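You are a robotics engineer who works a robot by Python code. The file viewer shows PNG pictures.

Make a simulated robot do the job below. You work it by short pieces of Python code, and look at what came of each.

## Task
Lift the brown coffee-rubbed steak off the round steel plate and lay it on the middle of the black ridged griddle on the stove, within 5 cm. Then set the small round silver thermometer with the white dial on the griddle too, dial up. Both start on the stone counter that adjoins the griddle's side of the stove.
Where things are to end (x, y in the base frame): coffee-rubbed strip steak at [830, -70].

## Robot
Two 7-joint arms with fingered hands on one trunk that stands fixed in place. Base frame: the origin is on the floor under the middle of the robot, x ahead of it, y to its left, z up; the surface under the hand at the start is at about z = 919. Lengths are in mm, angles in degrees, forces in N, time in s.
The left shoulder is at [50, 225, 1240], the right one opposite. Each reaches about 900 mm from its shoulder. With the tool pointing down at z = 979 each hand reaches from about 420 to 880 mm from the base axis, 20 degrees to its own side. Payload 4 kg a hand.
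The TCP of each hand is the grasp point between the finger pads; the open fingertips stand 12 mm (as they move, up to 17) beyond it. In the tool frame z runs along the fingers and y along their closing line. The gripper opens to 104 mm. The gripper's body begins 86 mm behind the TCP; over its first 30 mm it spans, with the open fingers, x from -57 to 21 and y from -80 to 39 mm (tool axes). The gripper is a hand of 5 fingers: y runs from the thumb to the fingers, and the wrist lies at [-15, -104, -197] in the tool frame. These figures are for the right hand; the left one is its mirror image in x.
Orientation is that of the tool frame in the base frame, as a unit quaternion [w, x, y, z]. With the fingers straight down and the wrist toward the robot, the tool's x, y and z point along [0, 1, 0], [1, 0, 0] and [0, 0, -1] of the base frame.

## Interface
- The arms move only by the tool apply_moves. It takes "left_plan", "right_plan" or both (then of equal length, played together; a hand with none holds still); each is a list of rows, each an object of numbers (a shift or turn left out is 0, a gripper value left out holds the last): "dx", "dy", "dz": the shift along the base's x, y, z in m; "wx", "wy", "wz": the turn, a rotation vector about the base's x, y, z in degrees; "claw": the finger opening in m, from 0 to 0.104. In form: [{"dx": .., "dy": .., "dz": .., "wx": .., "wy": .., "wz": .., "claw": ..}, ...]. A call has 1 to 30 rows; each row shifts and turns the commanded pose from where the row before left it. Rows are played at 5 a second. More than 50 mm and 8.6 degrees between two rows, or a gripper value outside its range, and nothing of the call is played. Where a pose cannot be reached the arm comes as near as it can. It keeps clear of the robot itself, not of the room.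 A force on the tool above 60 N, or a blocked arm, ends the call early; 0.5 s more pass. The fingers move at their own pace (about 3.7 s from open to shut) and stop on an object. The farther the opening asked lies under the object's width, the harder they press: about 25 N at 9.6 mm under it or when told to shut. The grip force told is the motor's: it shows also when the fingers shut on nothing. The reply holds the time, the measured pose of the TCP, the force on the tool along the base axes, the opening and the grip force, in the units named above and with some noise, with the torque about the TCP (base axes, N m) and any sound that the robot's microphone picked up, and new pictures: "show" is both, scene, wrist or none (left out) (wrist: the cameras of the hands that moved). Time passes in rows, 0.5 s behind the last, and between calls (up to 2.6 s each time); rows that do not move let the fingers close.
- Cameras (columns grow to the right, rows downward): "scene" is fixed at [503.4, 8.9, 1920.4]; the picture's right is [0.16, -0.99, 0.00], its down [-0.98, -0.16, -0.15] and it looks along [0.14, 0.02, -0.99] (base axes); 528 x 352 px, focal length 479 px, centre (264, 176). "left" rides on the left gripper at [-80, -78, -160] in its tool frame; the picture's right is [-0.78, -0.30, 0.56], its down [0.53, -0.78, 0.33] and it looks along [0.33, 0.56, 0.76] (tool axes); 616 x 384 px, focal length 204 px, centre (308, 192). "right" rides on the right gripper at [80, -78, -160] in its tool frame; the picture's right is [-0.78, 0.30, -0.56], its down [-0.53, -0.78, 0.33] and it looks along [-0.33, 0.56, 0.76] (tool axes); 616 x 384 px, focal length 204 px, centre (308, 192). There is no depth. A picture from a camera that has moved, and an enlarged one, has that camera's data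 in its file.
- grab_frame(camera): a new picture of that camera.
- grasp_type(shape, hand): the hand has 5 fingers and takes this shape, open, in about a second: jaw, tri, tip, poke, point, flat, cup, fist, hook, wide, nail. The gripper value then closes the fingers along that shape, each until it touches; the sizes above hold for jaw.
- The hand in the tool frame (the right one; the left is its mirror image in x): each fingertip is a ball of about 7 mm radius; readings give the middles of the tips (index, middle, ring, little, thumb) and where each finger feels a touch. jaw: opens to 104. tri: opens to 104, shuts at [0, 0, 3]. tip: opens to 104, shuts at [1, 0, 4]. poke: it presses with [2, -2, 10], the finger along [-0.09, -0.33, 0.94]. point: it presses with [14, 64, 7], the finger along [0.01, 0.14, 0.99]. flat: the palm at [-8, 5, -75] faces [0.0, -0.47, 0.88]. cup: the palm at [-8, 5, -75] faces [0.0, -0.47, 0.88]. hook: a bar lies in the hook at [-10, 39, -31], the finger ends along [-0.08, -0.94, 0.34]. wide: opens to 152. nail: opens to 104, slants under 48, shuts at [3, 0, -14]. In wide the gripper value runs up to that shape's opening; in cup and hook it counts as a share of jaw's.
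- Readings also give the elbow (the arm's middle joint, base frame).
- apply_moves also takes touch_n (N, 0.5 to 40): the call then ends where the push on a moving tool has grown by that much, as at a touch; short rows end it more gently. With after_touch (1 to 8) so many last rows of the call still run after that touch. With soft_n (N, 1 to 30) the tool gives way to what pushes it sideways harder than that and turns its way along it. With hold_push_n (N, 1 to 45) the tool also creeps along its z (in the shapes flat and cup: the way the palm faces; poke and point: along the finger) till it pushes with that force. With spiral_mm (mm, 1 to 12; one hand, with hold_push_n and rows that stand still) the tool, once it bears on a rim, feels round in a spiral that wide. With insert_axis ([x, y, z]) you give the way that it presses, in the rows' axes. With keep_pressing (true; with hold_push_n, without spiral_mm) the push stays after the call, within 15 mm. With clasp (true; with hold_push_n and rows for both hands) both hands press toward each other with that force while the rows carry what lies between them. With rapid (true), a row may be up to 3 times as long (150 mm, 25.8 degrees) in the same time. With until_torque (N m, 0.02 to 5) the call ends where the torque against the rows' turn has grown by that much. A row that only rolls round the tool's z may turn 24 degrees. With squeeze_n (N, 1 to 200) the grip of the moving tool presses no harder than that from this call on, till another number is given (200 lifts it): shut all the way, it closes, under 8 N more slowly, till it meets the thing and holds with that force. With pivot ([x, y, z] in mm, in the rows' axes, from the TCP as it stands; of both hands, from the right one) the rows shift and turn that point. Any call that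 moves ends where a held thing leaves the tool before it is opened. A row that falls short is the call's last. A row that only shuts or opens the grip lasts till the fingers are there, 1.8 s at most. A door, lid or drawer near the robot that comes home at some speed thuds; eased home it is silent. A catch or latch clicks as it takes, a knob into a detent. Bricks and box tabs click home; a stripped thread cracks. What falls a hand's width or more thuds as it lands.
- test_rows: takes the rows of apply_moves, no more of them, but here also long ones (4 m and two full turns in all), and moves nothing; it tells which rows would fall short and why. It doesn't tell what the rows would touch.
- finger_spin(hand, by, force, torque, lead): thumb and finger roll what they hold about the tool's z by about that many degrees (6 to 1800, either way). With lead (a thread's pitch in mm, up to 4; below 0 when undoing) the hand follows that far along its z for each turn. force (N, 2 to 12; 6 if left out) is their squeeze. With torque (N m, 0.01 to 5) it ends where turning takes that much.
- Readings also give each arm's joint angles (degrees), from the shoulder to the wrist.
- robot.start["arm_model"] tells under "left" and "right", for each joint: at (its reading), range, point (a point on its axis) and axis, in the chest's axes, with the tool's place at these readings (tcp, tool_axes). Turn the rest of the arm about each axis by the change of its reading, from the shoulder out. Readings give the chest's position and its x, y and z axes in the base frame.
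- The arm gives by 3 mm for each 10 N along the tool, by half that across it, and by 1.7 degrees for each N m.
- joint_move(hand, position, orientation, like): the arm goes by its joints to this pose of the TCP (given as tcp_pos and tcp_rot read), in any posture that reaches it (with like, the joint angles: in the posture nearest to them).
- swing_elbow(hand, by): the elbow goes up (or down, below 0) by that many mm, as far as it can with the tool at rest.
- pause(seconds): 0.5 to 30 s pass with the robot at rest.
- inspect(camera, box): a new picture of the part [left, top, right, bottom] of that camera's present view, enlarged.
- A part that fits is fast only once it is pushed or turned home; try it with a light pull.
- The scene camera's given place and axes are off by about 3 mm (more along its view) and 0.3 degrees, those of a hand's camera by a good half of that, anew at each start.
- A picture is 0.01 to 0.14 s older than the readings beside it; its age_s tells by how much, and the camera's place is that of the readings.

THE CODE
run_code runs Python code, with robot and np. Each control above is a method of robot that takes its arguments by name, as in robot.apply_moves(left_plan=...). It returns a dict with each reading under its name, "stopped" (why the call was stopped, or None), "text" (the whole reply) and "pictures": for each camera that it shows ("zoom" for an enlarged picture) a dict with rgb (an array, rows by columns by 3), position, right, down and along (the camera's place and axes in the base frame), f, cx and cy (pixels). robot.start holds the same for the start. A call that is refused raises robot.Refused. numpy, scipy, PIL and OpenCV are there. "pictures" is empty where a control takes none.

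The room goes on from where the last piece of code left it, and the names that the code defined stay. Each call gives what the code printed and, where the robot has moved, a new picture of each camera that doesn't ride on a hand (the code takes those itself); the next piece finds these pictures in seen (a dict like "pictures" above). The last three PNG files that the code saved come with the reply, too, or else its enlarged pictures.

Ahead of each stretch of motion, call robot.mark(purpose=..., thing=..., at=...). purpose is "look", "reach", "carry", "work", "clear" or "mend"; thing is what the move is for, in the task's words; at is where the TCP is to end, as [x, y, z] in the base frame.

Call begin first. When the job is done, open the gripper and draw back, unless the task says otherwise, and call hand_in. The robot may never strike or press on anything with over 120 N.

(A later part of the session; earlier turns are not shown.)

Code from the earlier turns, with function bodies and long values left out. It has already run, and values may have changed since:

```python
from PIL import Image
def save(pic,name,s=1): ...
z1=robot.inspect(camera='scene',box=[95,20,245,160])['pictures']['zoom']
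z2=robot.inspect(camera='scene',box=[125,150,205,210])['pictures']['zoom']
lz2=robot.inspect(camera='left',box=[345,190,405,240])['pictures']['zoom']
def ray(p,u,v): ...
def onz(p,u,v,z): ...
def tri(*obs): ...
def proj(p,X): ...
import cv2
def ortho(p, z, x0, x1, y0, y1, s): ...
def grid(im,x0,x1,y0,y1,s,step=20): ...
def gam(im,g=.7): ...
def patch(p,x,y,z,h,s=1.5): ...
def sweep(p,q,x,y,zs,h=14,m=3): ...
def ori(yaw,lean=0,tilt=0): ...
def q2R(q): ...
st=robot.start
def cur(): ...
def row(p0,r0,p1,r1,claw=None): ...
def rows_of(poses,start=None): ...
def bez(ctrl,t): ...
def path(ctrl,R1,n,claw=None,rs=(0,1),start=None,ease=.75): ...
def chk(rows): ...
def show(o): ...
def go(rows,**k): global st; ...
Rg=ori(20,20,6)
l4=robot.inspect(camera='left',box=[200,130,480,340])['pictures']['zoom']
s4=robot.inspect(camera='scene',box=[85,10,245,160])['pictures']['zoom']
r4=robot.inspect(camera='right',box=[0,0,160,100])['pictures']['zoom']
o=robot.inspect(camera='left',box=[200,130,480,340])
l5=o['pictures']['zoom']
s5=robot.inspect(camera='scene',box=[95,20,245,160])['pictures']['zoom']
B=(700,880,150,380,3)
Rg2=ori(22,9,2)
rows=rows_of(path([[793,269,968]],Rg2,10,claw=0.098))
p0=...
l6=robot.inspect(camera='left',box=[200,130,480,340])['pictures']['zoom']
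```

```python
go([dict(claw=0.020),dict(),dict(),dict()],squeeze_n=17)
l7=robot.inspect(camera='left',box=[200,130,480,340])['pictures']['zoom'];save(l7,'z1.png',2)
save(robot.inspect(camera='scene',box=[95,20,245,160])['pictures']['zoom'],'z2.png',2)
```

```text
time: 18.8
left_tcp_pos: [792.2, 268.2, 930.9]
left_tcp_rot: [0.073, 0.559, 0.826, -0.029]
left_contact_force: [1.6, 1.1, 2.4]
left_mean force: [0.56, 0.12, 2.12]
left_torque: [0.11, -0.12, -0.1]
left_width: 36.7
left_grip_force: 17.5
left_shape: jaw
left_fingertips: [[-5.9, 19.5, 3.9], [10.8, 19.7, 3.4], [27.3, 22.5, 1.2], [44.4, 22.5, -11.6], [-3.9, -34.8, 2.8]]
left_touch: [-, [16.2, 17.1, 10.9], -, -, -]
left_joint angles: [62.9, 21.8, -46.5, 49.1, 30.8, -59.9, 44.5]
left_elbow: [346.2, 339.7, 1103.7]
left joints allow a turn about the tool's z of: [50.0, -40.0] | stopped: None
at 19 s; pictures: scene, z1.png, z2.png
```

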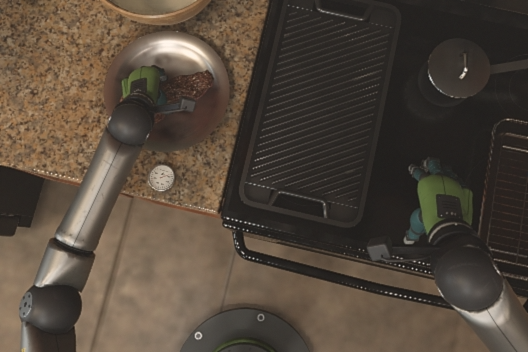

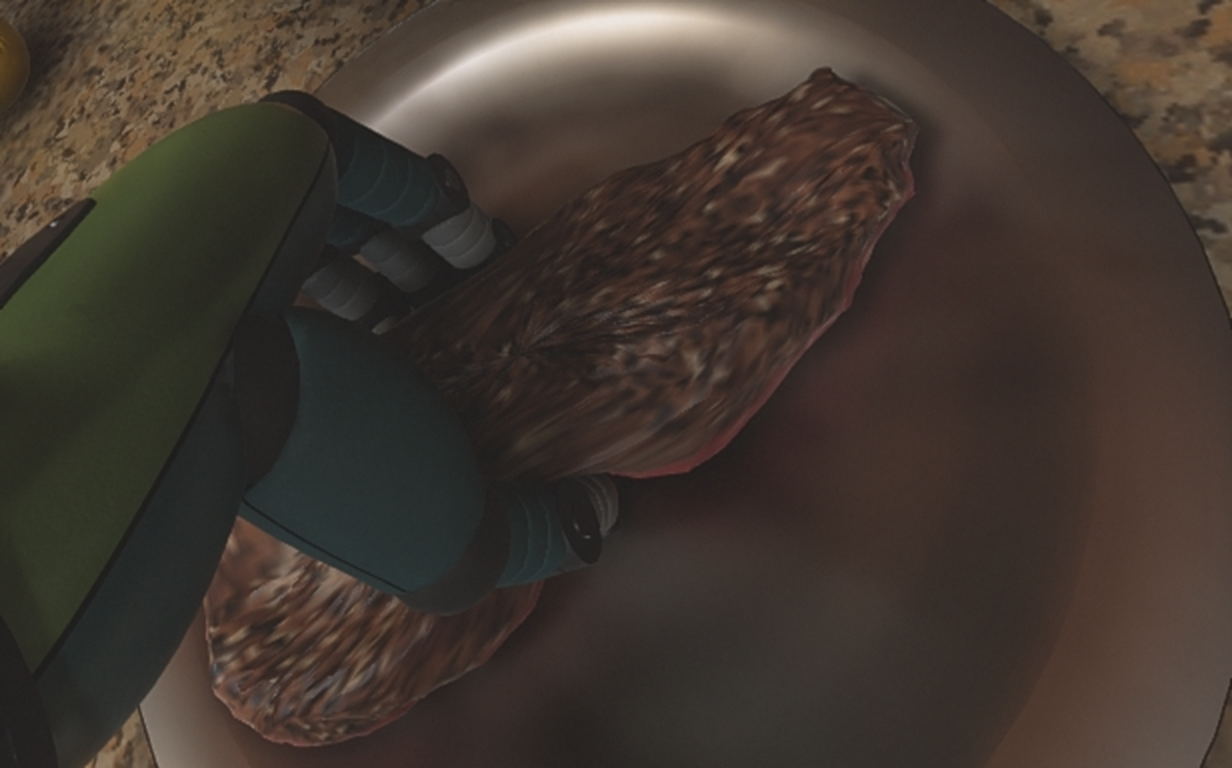

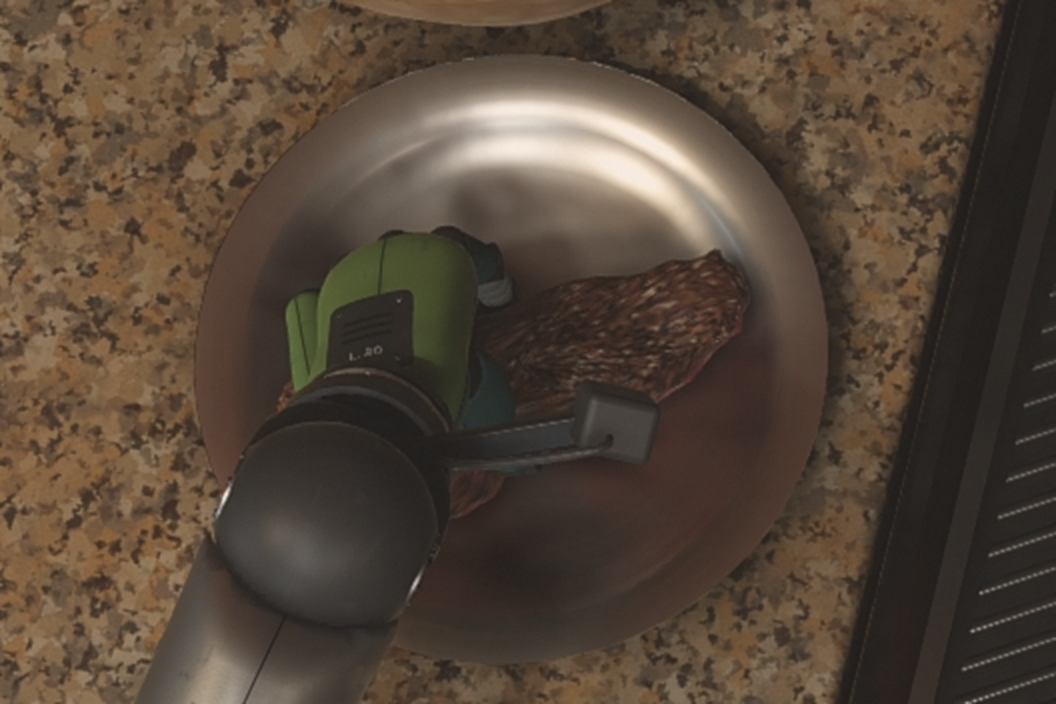

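```python
robot.mark(purpose='carry',thing='coffee-rubbed steak',at=[812,-60,952])
p0,_=cur()
rows=rows_of(path([p0+[0,0,48]],Rg2,5,start=(p0,Rg2)),start=(p0,Rg2));chk(rows)
go(rows)
l8=robot.inspect(camera='left',box=[200,130,480,340])['pictures']['zoom'];save(l8,'z1.png',1.5)
r8=robot.inspect(camera='right',box=[0,0,160,100])['pictures']['zoom'];save(r8,'z2.png',1.2)
l9=robot.inspect(camera='left',box=[200,130,480,340])['pictures']['zoom'];save(l9,'z3.png',1.5)
```

```text
max step 13.1 0.0
time: 20.3
left_tcp_pos: [791.6, 267.3, 978.5]
left_tcp_rot: [0.075, 0.559, 0.826, -0.03]
left_contact_force: [-0.1, 1.2, -2.4]
left_torque: [-0.01, -0.06, -0.03]
left_width: 31.9
left_grip_force: 16.5
left_shape: jaw
left_fingertips: [[-6.1, 18.4, 3.9], [11.1, 17.3, 4.1], [26.6, 21.9, 0.9], [44.4, 22.5, -11.6], [-4.0, -31.2, 3.6]]
left_joint angles: [65.5, 22.9, -45.2, 52.7, 31.6, -65.6, 44.1]
left_elbow: [352.1, 345.6, 1117.5]
left joints allow a turn about the tool's z of: [60.0, -50.0] | stopped: None
at 20 s; pictures: scene, z1.png, z2.png, z3.png
```

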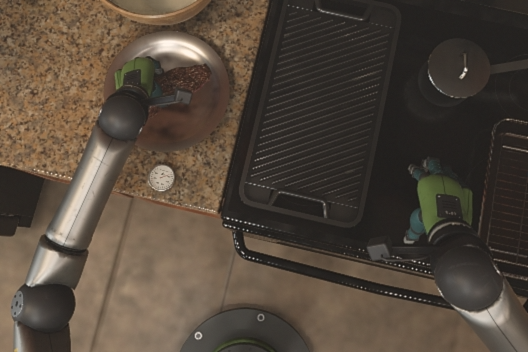

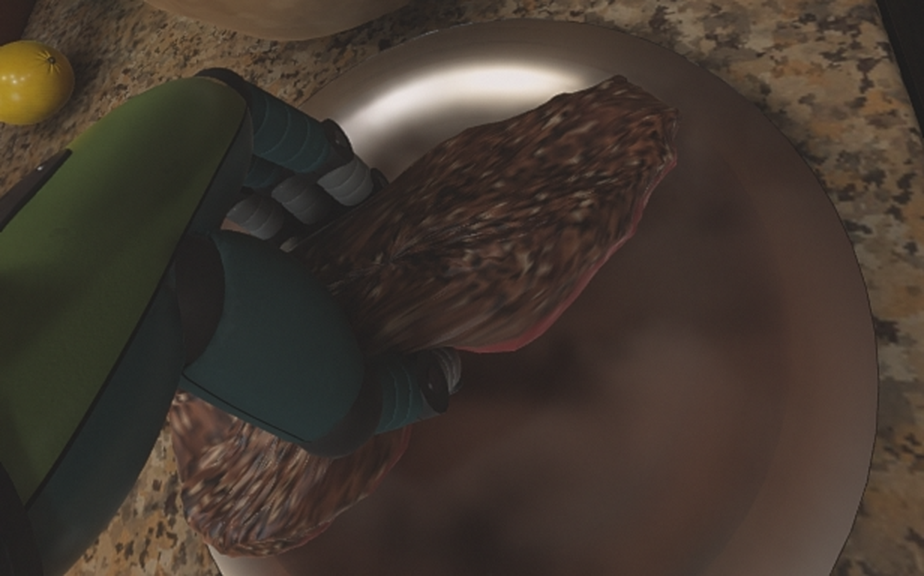

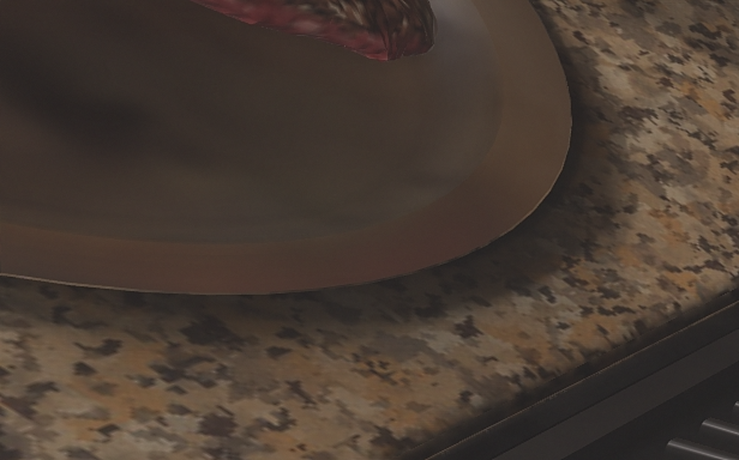

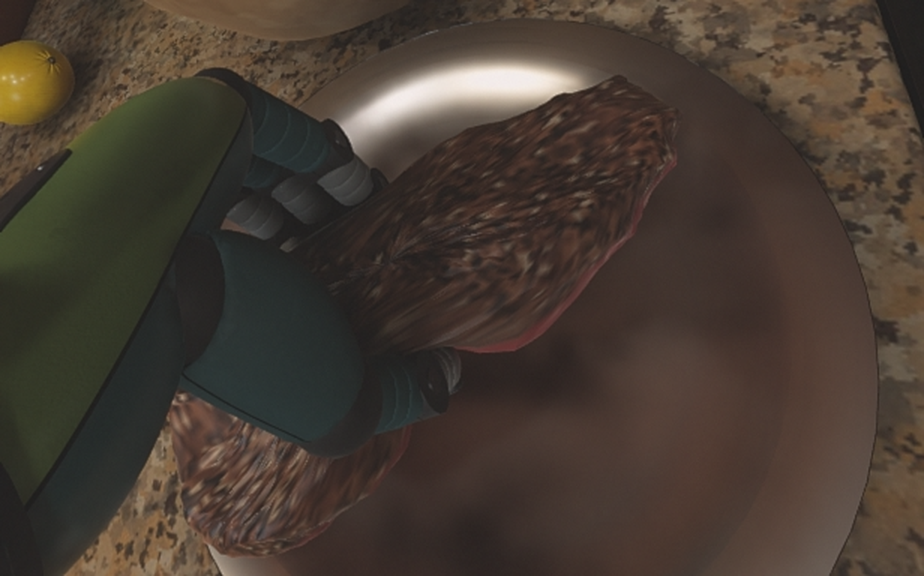

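```python
print('thin tip low corner',tri((r8,388/1.2,60/1.2),(l9,677/1.5,160/1.5)))
Rp=ori(21,22,9)
tgt=[820,-63,956]
ps=path([[794,255,1012],[806,100,1005],[820,-63,1020],[820,-68,1030],tgt],Rp,18,rs=(.1,.8),ease=.9)
print([np.round(q[0]).tolist() for q in ps])
rows=rows_of(ps);chk(rows)
t=robot.test_rows(left_plan=rows+[dict(dz=-.008)])['text'];print(t)
if 'would fall short' not in t:
    robot.mark(purpose='carry',thing='coffee-rubbed steak',at=tgt)
    go(rows)
    l10=robot.inspect(camera='left',box=[180,110,500,370])['pictures']['zoom'];save(l10,'z1.png',2)
    r10=robot.inspect(camera='right',box=[80,40,300,200])['pictures']['zoom'];save(r10,'z2.png',2)
```

```text
thin tip low corner (array([825.3, 174.3, 964.6]), [0.3, 0.3])
[[792.0, 265.0, 983.0], [793.0, 256.0, 989.0], [794.0, 241.0, 994.0], [796.0, 222.0, 998.0], [798.0, 198.0, 1001.0], [800.0, 172.0, 1004.0], [803.0, 144.0, 1007.0], [805.0, 115.0, 1009.0], [808.0, 84.0, 1011.0], [810.0, 54.0, 1012.0], [813.0, 24.0, 1013.0], [815.0, -4.0, 1013.0], [817.0, -30.0, 1011.0], [819.0, -52.0, 1004.0], [820.0, -63.0, 988.0], [820.0, -64.0, 972.0], [820.0, -63.0, 961.0], [820.0, -63.0, 956.0]]
max step 30.5 1.7
every row is in reach
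left fingertips at the last pose, as now bent (base frame): [[840.0, -62.0, 948.0], [834.0, -48.0, 942.0], [833.0, -31.0, 939.0], [825.0, -12.0, 945.0], [793.0, -78.0, 940.0]]
time: 24.7
left_tcp_pos: [820.6, -62.5, 952.7]
left_tcp_rot: [0.199, 0.564, 0.8, -0.045]
left_contact_force: [0.3, -0.2, -2.0]
left_torque: [0.03, -0.04, 0.03]
left_width: 27.4
left_grip_force: 17.1
left_shape: jaw
left_fingertips: [[-5.8, 16.6, 3.3], [12.0, 14.8, 5.4], [27.8, 20.6, -0.4], [44.4, 22.5, -11.6], [-3.5, -31.4, 2.6]]
left_joint angles: [76.3, -13.8, -76.5, 17.1, 35.6, -41.2, 75.8]
left_elbow: [377.5, 121.7, 1166.8]
left joints allow a turn about the tool's z of: [30.0, 0.0] | stopped: None
at 25 s; pictures: scene, z1.png, z2.png
```

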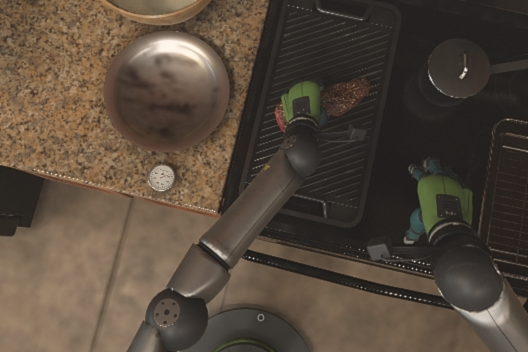

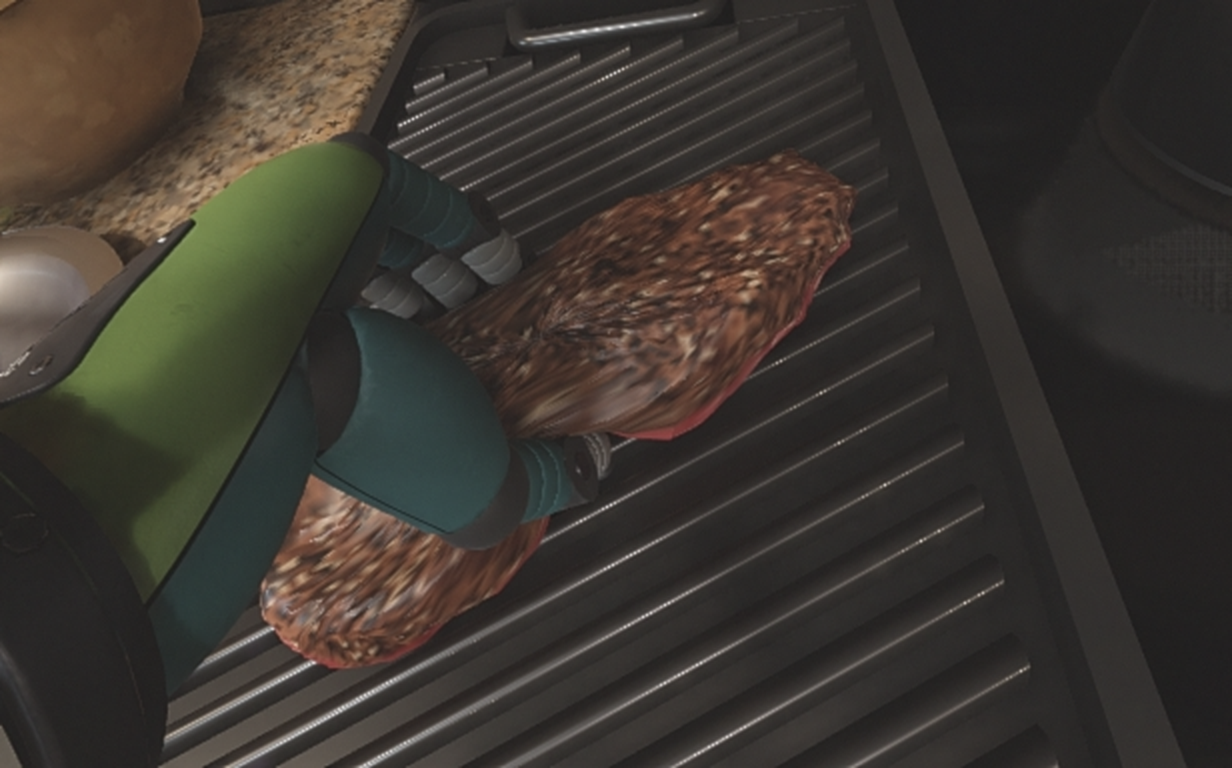

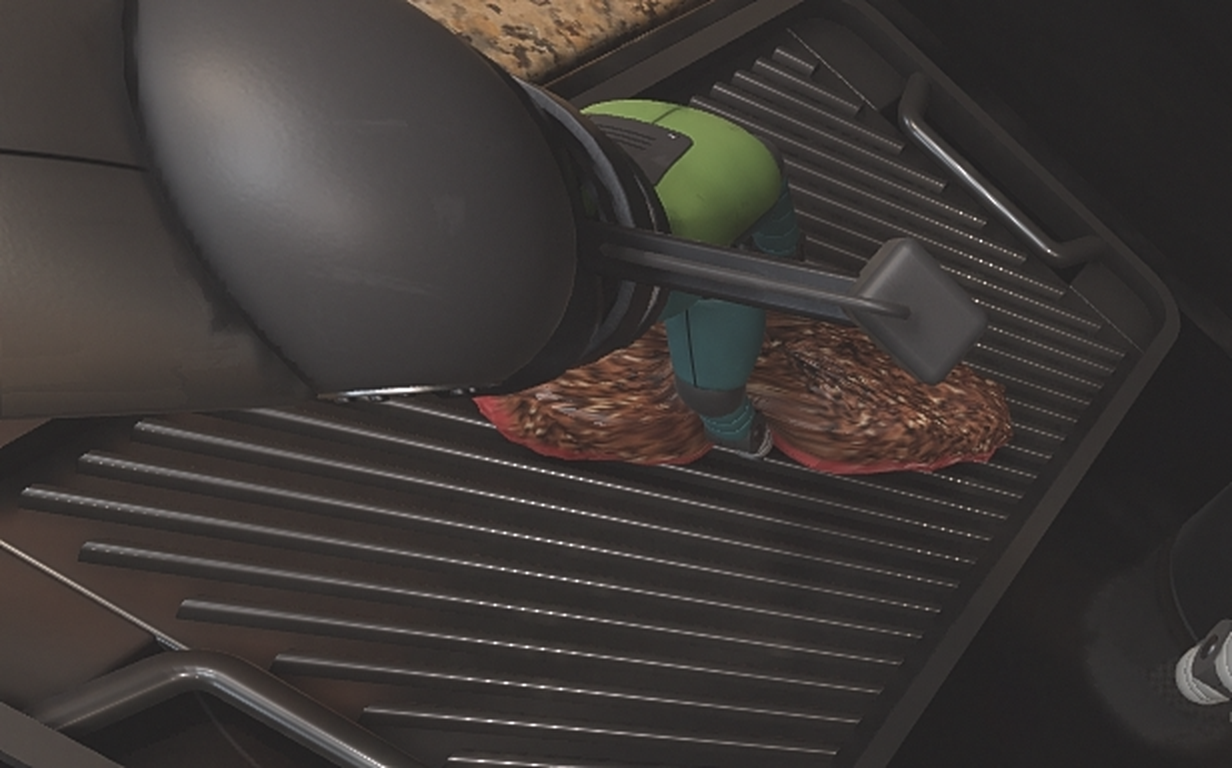

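```python
gz3=robot.inspect(camera='scene',box=[310,60,400,200])['pictures']['zoom']
B=(700,900,-200,-110,4)
for z in (930,936):
    Image.fromarray(np.hstack([grid(gam(ortho(q,z,*B),.55),*B,step=20) for q in (gz3,l10,r10)])).save(f'o{z}.png')
print('thick end',tri((l10,335/2,668/2),(r10,545/2,455/2)),'mid',tri((l10,672/2,438/2),(r10,820/2,470/2)),'thin',tri((l10,851/2,243/2),(r10,985/2,463/2)))
```

```text
thick end (array([733.2, -27. , 961.5]), [5.1, 5.1]) mid (array([ 788.2, -102.6,  965.9]), [0.3, 0.3]) thin (array([ 841.7, -154. ,  968.4]), [0.3, 0.3])
at 25 s; pictures: o930.png, o936.png
```

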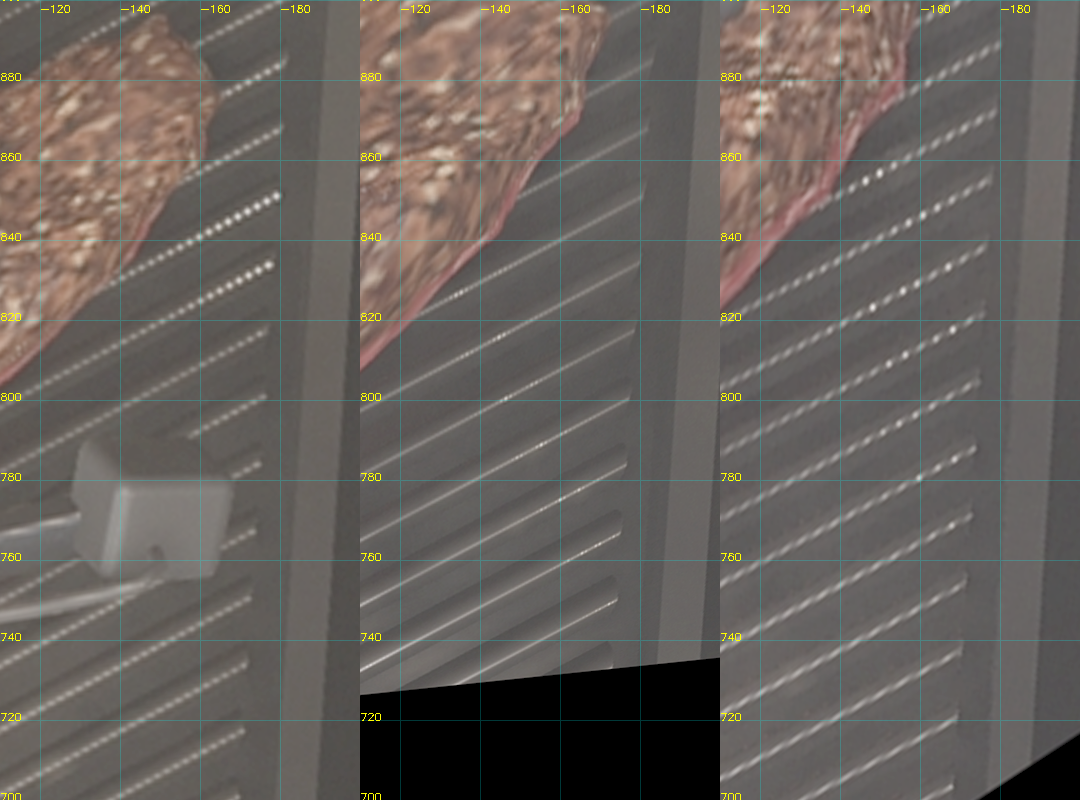

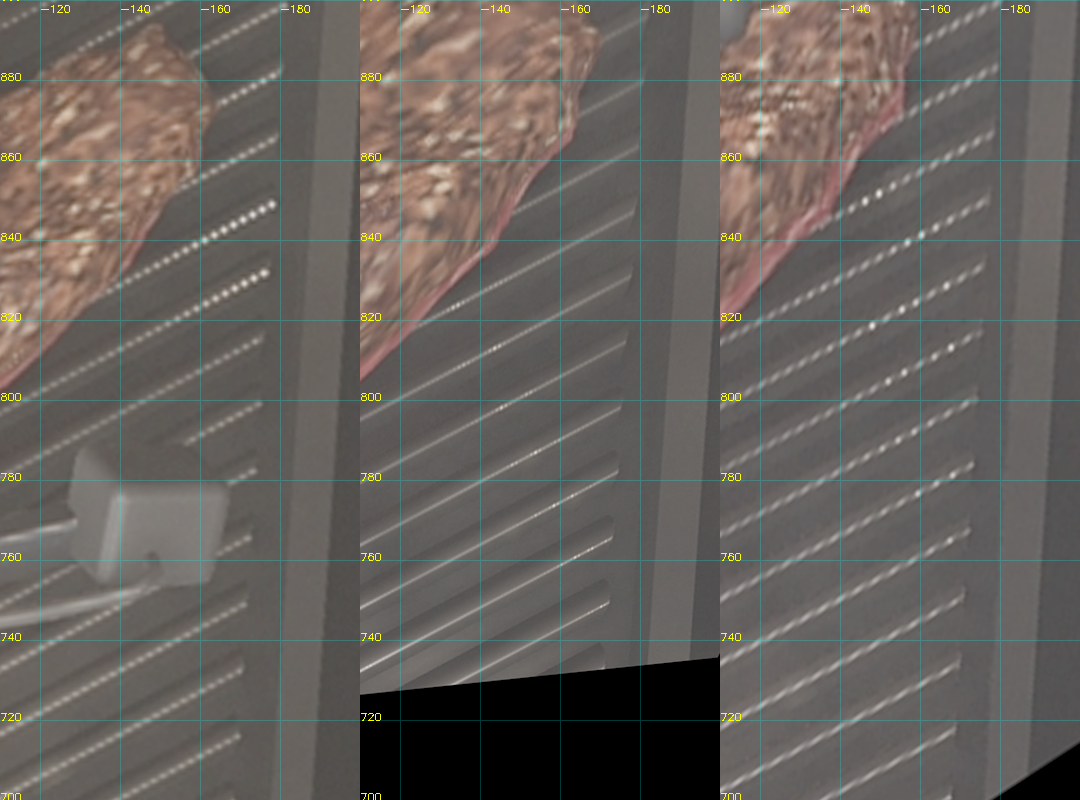

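```python
p0,Rc=cur()
robot.mark(purpose='clear',thing='coffee-rubbed steak',at=[800,-35,1015])
rows=[dict(dz=0.0003,claw=0.098) for i in range(11)]
go(rows)
l11=robot.inspect(camera='left',box=[180,110,500,370])['pictures']['zoom'];save(l11,'z1.png',2)
r11=robot.inspect(camera='right',box=[80,40,300,200])['pictures']['zoom'];save(r11,'z2.png',1.5)
```

```text
time: 27.6
left_tcp_pos: [821.2, -61.8, 957.7]
left_tcp_rot: [0.2, 0.564, 0.8, -0.046]
left_contact_force: [-0.4, 1.0, -0.6]
left_torque: [0.0, 0.03, 0.01]
left_width: 95.4
left_grip_force: 0.1
left_shape: jaw
left_fingertips: [[-6.5, 55.7, 4.0], [10.9, 56.3, 4.1], [27.7, 57.3, 0.8], [43.0, 53.7, -16.5], [-0.2, -57.3, 2.1]]
left_joint angles: [76.5, -13.1, -76.4, 18.6, 35.4, -42.0, 76.1]
left_elbow: [378.1, 123.7, 1164.8]
left joints allow a turn about the tool's z of: [30.0, 0.0] | stopped: None
at 28 s; pictures: scene, z1.png, z2.png
```

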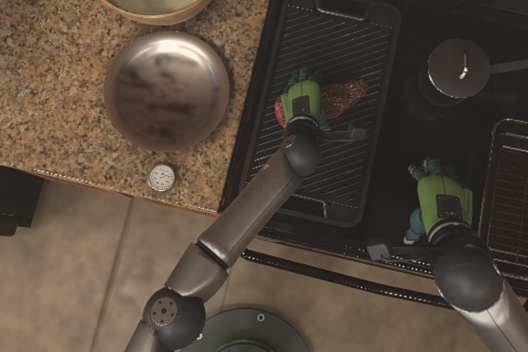

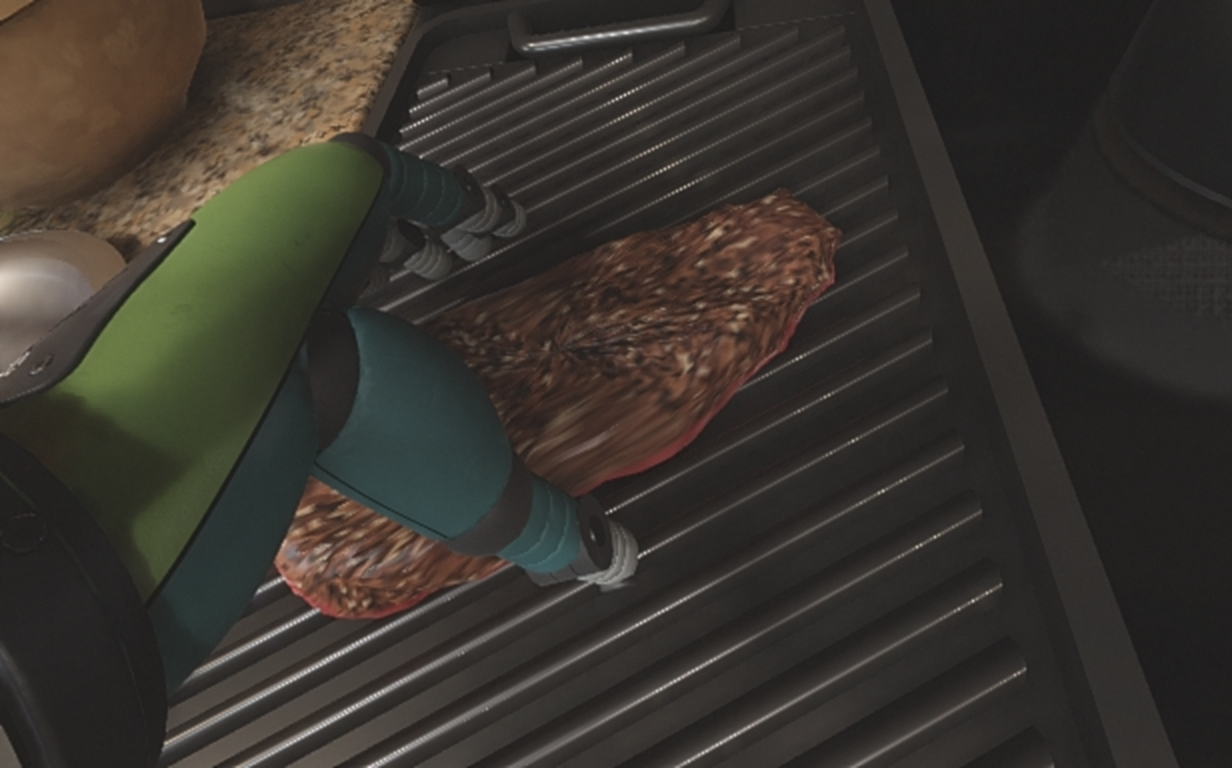

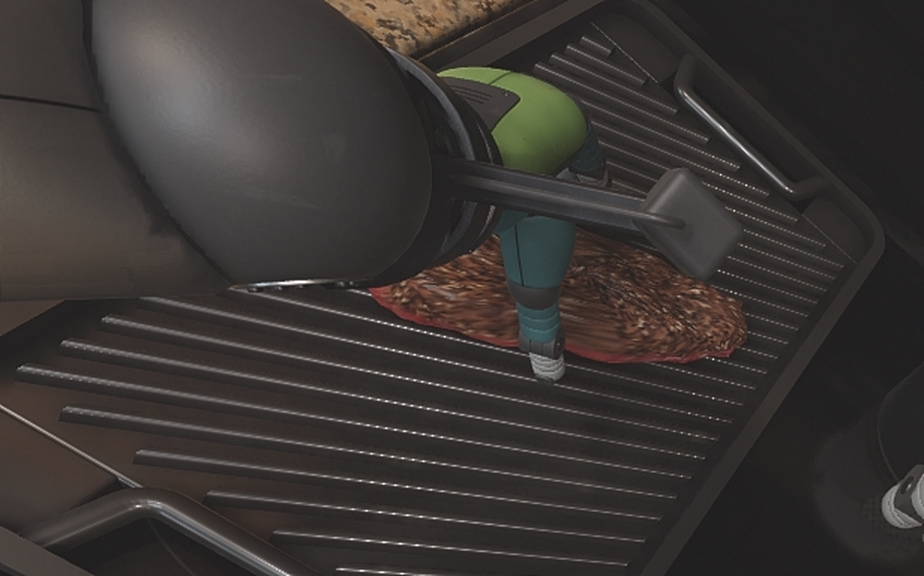

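```python
c_t,_=tri((z2,243.5,160),(lz2,611/2,376/2));print('thermometer top centre',c_t)
print('diam',np.linalg.norm(onz(lz2,365/2,378/2,930)-onz(lz2,857/2,378/2,930)),np.linalg.norm(onz(lz2,611/2,135/2,930)-onz(lz2,611/2,618/2,930)))
Rt=ori(0,0,0)
pre=[612,243,980]
ps=path([[818,-58,1040],[815,-55,1050],[680,150,1040],[612,243,1040],pre],Rt,15,rs=(.12,.85))
print([np.round(q[0]).tolist() for q in ps])
rows=rows_of(ps);chk(rows)
t=robot.test_rows(left_plan=rows)['text'];print(t)
if 'would fall short' not in t:
    robot.mark(purpose='reach',thing='round silver thermometer',at=[612,243,928])
    go(rows)
    st=robot.grasp_type(shape='tri',hand='left');show(st)
    l12=robot.inspect(camera='left',box=[220,140,460,340])['pictures']['zoom'];save(l12,'z1.png',2)
    gz4=robot.inspect(camera='scene',box=[200,0,440,240])['pictures']['zoom']
    B=(540,1100,-240,100,1.7)
    Image.fromarray(grid(gam(ortho(gz4,945,*B),.6),*B,step=50)).save('o2.png')
```

```text
thermometer top centre [611.7 242.5 928.9]
diam 57.18016767691085 57.814082055644015
[[821.0, -61.0, 969.0], [819.0, -59.0, 988.0], [813.0, -50.0, 1011.0], [798.0, -28.0, 1026.0], [779.0, 0.0, 1034.0], [758.0, 31.0, 1038.0], [736.0, 64.0, 1039.0], [713.0, 97.0, 1038.0], [691.0, 130.0, 1036.0], [669.0, 161.0, 1032.0], [650.0, 189.0, 1026.0], [633.0, 214.0, 1018.0], [620.0, 232.0, 1006.0], [613.0, 241.0, 991.0], [612.0, 243.0, 980.0]]
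max step 40.2 3.8
every row is in reach
left fingertips at the last pose, as now bent (base frame): [[667.0, 236.0, 976.0], [667.0, 253.0, 976.0], [668.0, 270.0, 980.0], [665.0, 285.0, 997.0], [554.0, 243.0, 978.0]]
time: 31.0
left_tcp_pos: [611.2, 244.1, 980.1]
left_tcp_rot: [0.0, 0.708, 0.706, -0.001]
left_contact_force: [0.5, 0.6, 0.6]
left_torque: [-0.02, 0.01, -0.01]
left_width: 95.4
left_grip_force: 0.0
left_shape: jaw
left_fingertips: [[-6.5, 55.7, 4.0], [10.9, 56.3, 4.1], [27.7, 57.3, 0.8], [43.0, 53.7, -16.5], [-0.2, -57.3, 2.1]]
left_joint angles: [76.4, 52.7, -82.4, 101.4, 51.8, -64.9, 55.2]
left_elbow: [274.1, 491.0, 1188.7]
left joints allow a turn about the tool's z of: [190.0, -140.0] | stopped: None
time: 31.9
left_tcp_pos: [611.3, 244.1, 980.3]
left_tcp_rot: [0.0, 0.708, 0.706, -0.001]
left_contact_force: [0.5, -0.4, 0.0]
left_torque: [0.0, -0.02, -0.01]
left_width: 101.6
left_grip_force: 0.1
left_shape: tri
left_fingertips: [[-8.5, 58.1, 2.2], [8.9, 59.1, 4.5], [24.8, -7.6, -50.1], [37.0, -9.1, -57.0], [-0.1, -59.2, 1.1]]
left_joint angles: [76.5, 52.7, -82.4, 101.3, 51.8, -64.9, 55.2]
left_elbow: [274.1, 491.0, 1188.7] | stopped: None
at 32 s; pictures: scene, z1.png, o2.png
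```

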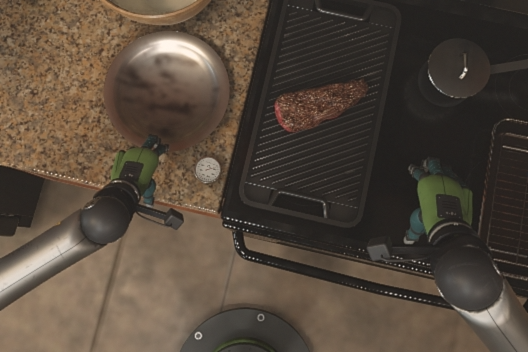

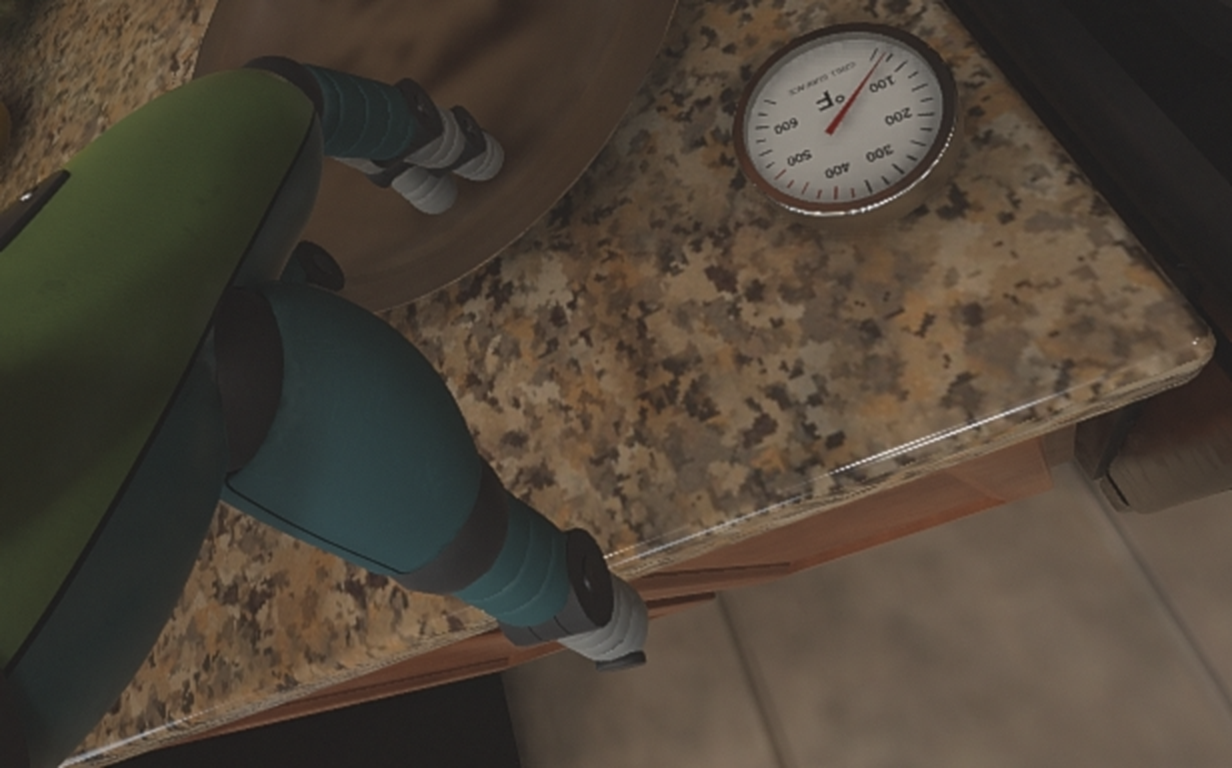

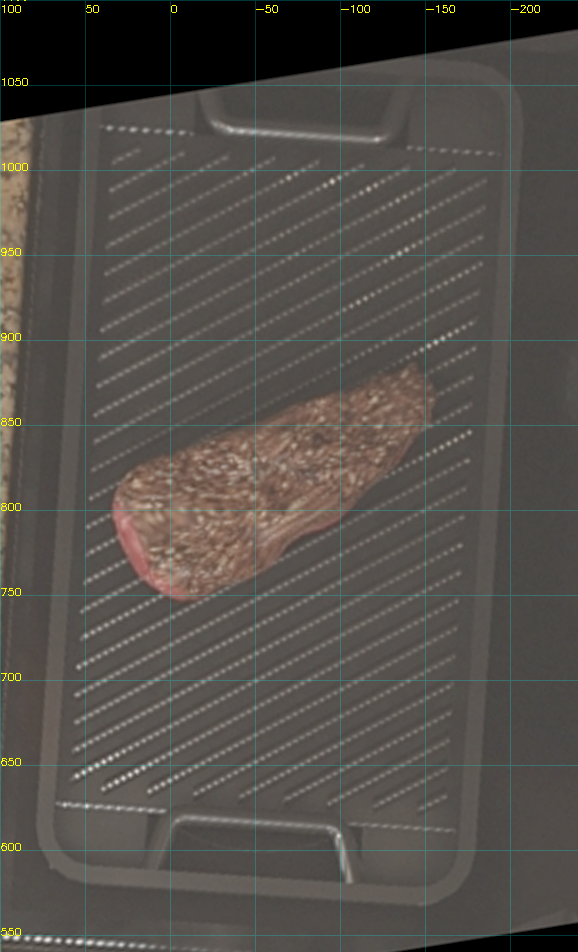

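```python
s13=robot.inspect(camera='scene',box=[168,140,248,200])['pictures']['zoom'];save(s13,'z2.png',2)
l13=robot.inspect(camera='left',box=[290,115,470,265])['pictures']['zoom'];save(l13,'z1.png',2)
B=(560,740,60,260,3.5)
Image.fromarray(np.hstack([grid(gam(ortho(q,929,*B)),*B) for q in (s13,l13)])).save('o1.png')
print(onz(l12,846/2,119/2,929))
B=(700,920,-200,70,2)
im=ortho(gz4,950,*B).astype(int);mk=((im[...,0]-im[...,2])>18).astype(np.uint8)
mk=cv2.morphologyEx(mk,cv2.MORPH_CLOSE,np.ones((9,9),np.uint8));mk=cv2.morphologyEx(mk,cv2.MORPH_OPEN,np.ones((15,15),np.uint8))
vv,uu=np.nonzero(mk);cs=np.array([920-vv.mean()/2,70-uu.mean()/2]);print('steak centroid',cs,np.linalg.norm(cs-[830,-70]),mk.sum()/4)
```

```text
[642.05567614 148.48147827 929.        ]
steak centroid [812.12532538 -53.6699762 ] 24.211023733035976 13446.0
at 32 s; pictures: z2.png, z1.png, o1.png
```

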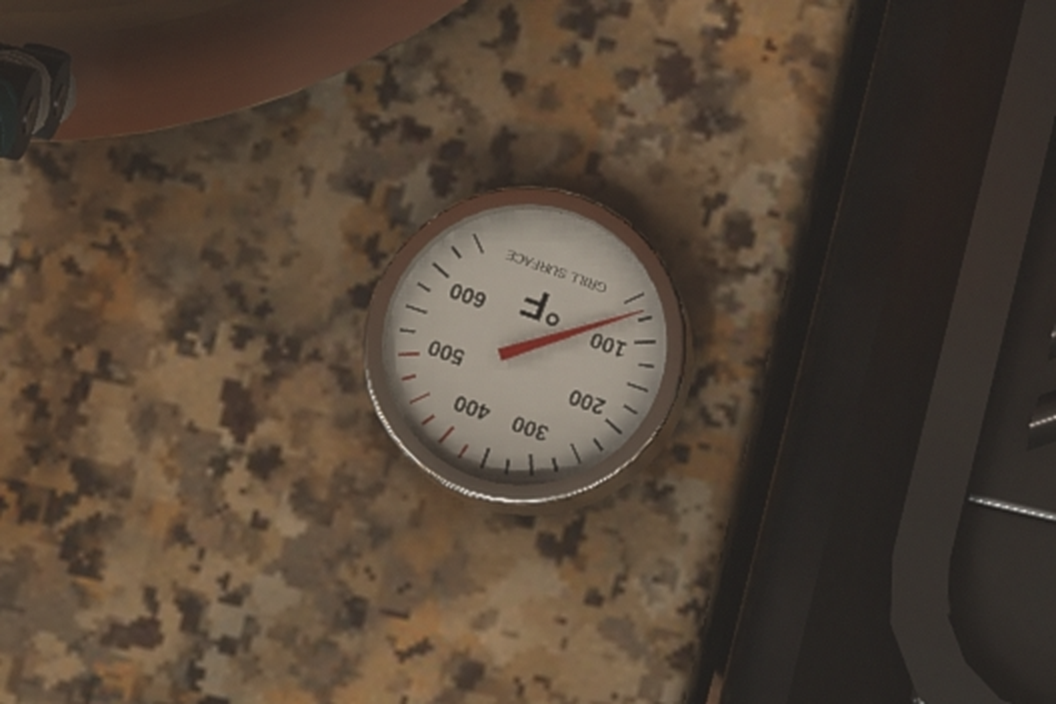

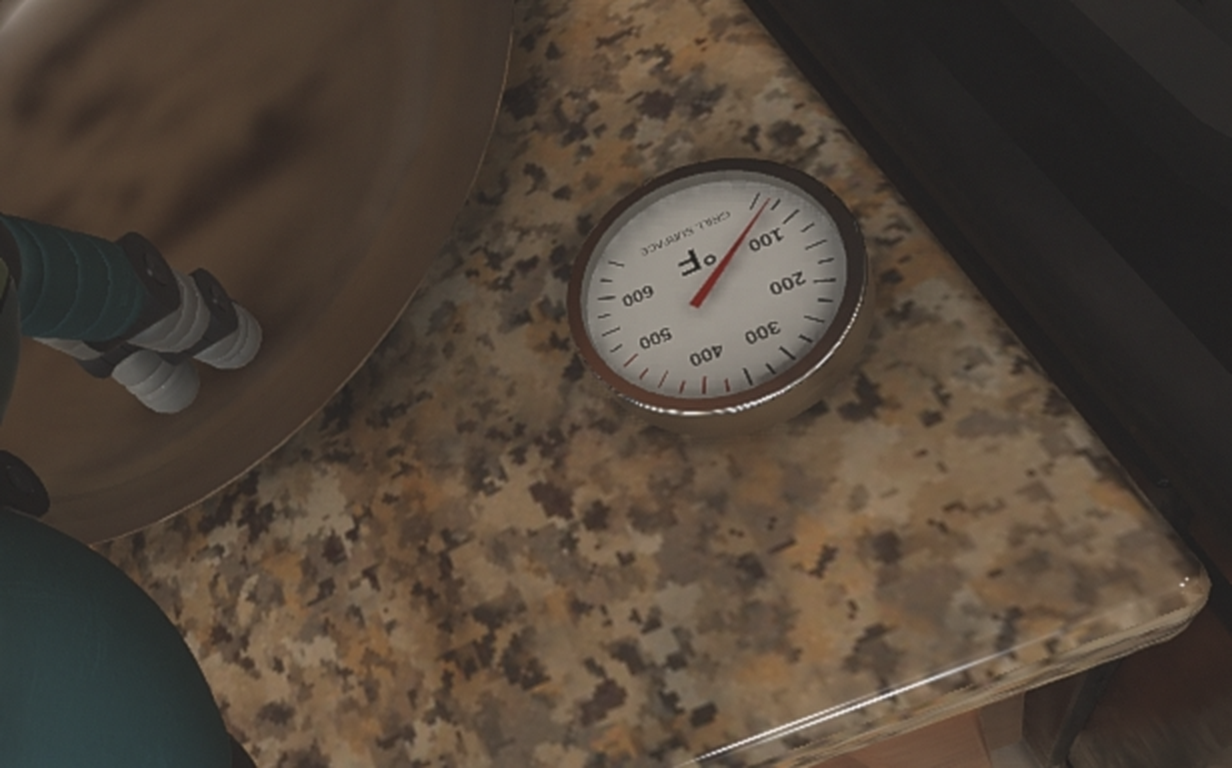

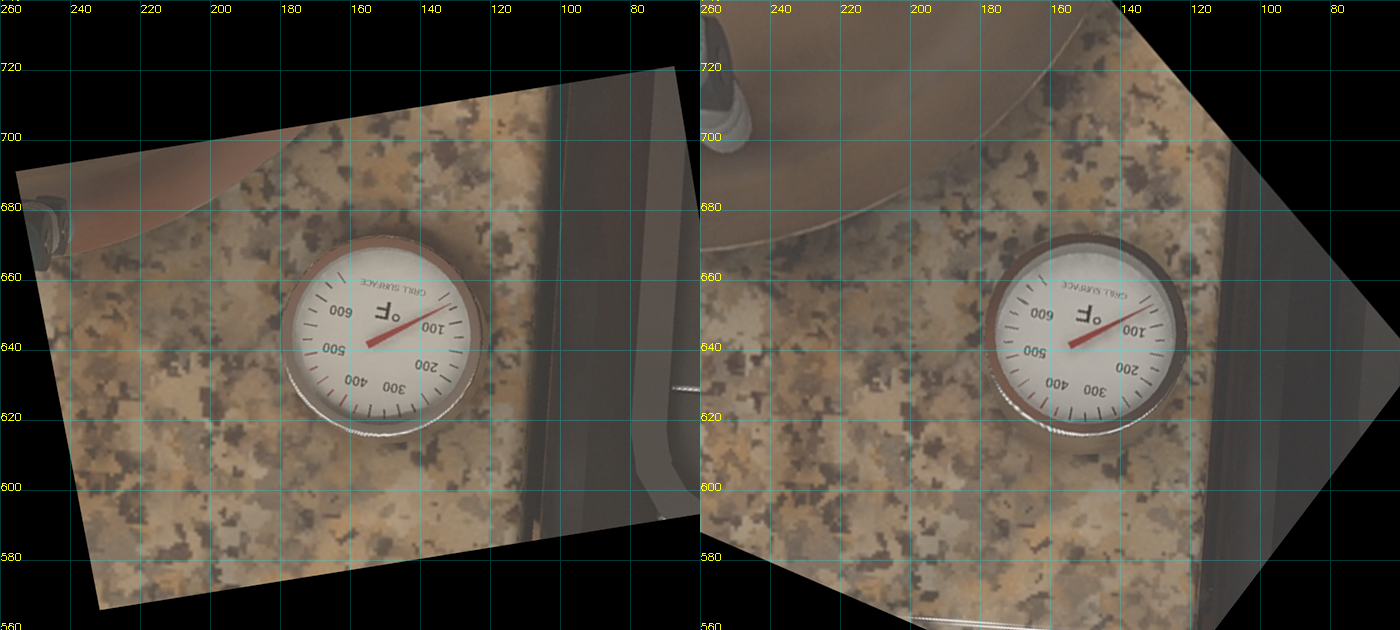

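```python
Rt=ori(-15,0,1)
g=np.array([644,150.5,927.5])
ps=path([[636,170,990],[644,150.5,985],[644,150.5,952]],Rt,7,claw=0.080,rs=(0,.85))
rows=rows_of(ps);chk(rows)
t=robot.test_rows(left_plan=rows_of(ps+[(g,Rt),(g+[0,0,60],Rt),([688,-55,990],Rt),([688,-55,944],Rt)]))['text'];print(t)
if 'would fall short' not in t:
    robot.mark(purpose='reach',thing='round silver thermometer',at=g.tolist())
    go(rows)
    l14=robot.inspect(camera='left',box=[220,140,460,340])['pictures']['zoom'];save(l14,'z1.png',1.5)
    B=(580,720,90,220,4)
    Image.fromarray(grid(gam(ortho(l14,929,*B)),*B)).save('o1.png')
```

```text
max step 23.2 3.4
every row is in reach
left fingertips at the last pose, as now bent (base frame): [[742.0, -80.0, 942.0], [747.0, -63.0, 941.0], [686.0, -30.0, 994.0], [688.0, -18.0, 1001.0], [630.0, -41.0, 942.0]]
time: 33.7
left_tcp_pos: [643.4, 148.7, 951.5]
left_tcp_rot: [0.007, 0.794, 0.608, 0.006]
left_contact_force: [-1.2, 0.2, 0.1]
left_torque: [-0.03, -0.02, 0.0]
left_width: 80.4
left_grip_force: 0.0
left_shape: tri
left_fingertips: [[-9.1, 46.3, 3.6], [8.7, 47.4, 4.1], [25.2, -6.9, -55.1], [36.1, -7.8, -62.2], [0.4, -48.0, 3.3]]
left_joint angles: [75.1, 40.2, -84.0, 91.5, 52.9, -57.0, 44.4]
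left_elbow: [319.3, 435.8, 1171.4]
left joints allow a turn about the tool's z of: [120.0, -150.0] | stopped: None
at 34 s; pictures: scene, z1.png, o1.png
```

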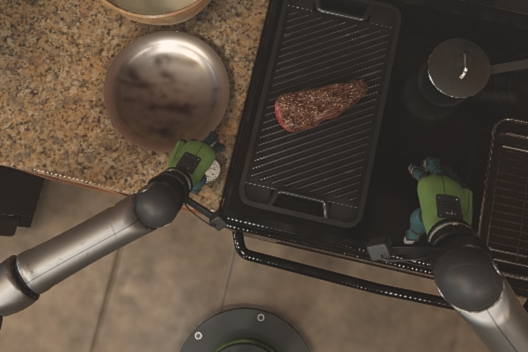

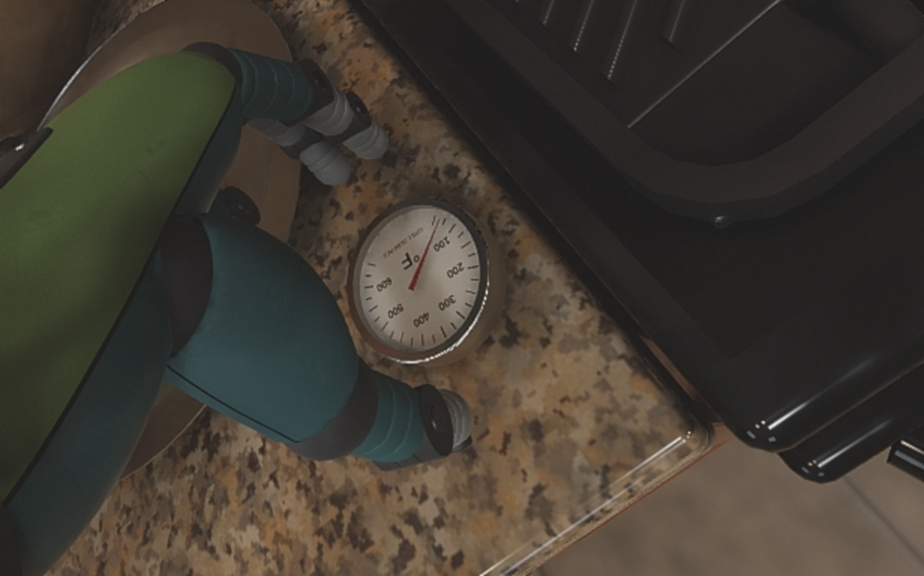

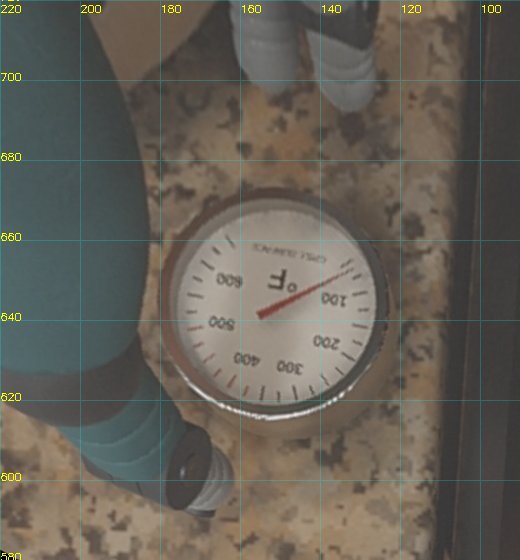

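```python
p0,_=cur()
go(rows_of([([644,150.8,z],Rt) for z in (943,935,930,927.5,926)],start=(p0,Rt)),touch_n=2.5)
if st['left_tcp_pos'][2]<932:
    go([dict(claw=0.045),dict()],squeeze_n=10)
l15=robot.inspect(camera='left',box=[220,140,460,340])['pictures']['zoom'];save(l15,'z1.png',2)
```

```text
time: 35.3
left_tcp_pos: [644.4, 151.7, 926.8]
left_tcp_rot: [0.008, 0.794, 0.607, 0.006]
left_contact_force: [0.0, -0.2, 0.6]
left_torque: [-0.03, -0.02, 0.01]
left_width: 80.4
left_grip_force: 0.2
left_shape: tri
left_fingertips: [[-9.1, 46.3, 3.6], [8.7, 47.4, 4.1], [25.2, -6.9, -55.1], [36.1, -7.8, -62.2], [0.4, -48.0, 3.3]]
left_joint angles: [72.6, 39.9, -84.4, 90.1, 50.8, -54.7, 44.7]
left_elbow: [318.1, 435.5, 1159.8]
left joints allow a turn about the tool's z of: [110.0, -150.0] | stopped: None
time: 37.0
left_tcp_pos: [644.3, 151.5, 927.1]
left_tcp_rot: [0.008, 0.794, 0.608, 0.006]
left_contact_force: [-0.7, 0.0, 0.8]
left_mean force: [-0.14, -0.05, 0.67]
left_torque: [0.03, 0.02, 0.05]
left_width: 50.7
left_grip_force: 10.1
left_shape: tri
left_fingertips: [[-9.2, 33.0, 4.1], [9.0, 31.9, 4.4], [24.7, -7.0, -63.0], [36.0, -7.0, -69.3], [-0.1, -33.3, 3.1]]
left_touch: [[-7.9, 28.4, 4.7], [8.0, 26.6, 4.9], -, -, [-1.2, -29.5, 4.0]]
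left_joint angles: [72.7, 39.8, -84.4, 90.1, 50.9, -54.7, 44.7]
left_elbow: [318.1, 435.5, 1159.8]
left joints allow a turn about the tool's z of: [110.0, -150.0] | stopped: None
at 37 s; pictures: scene, z1.png
```

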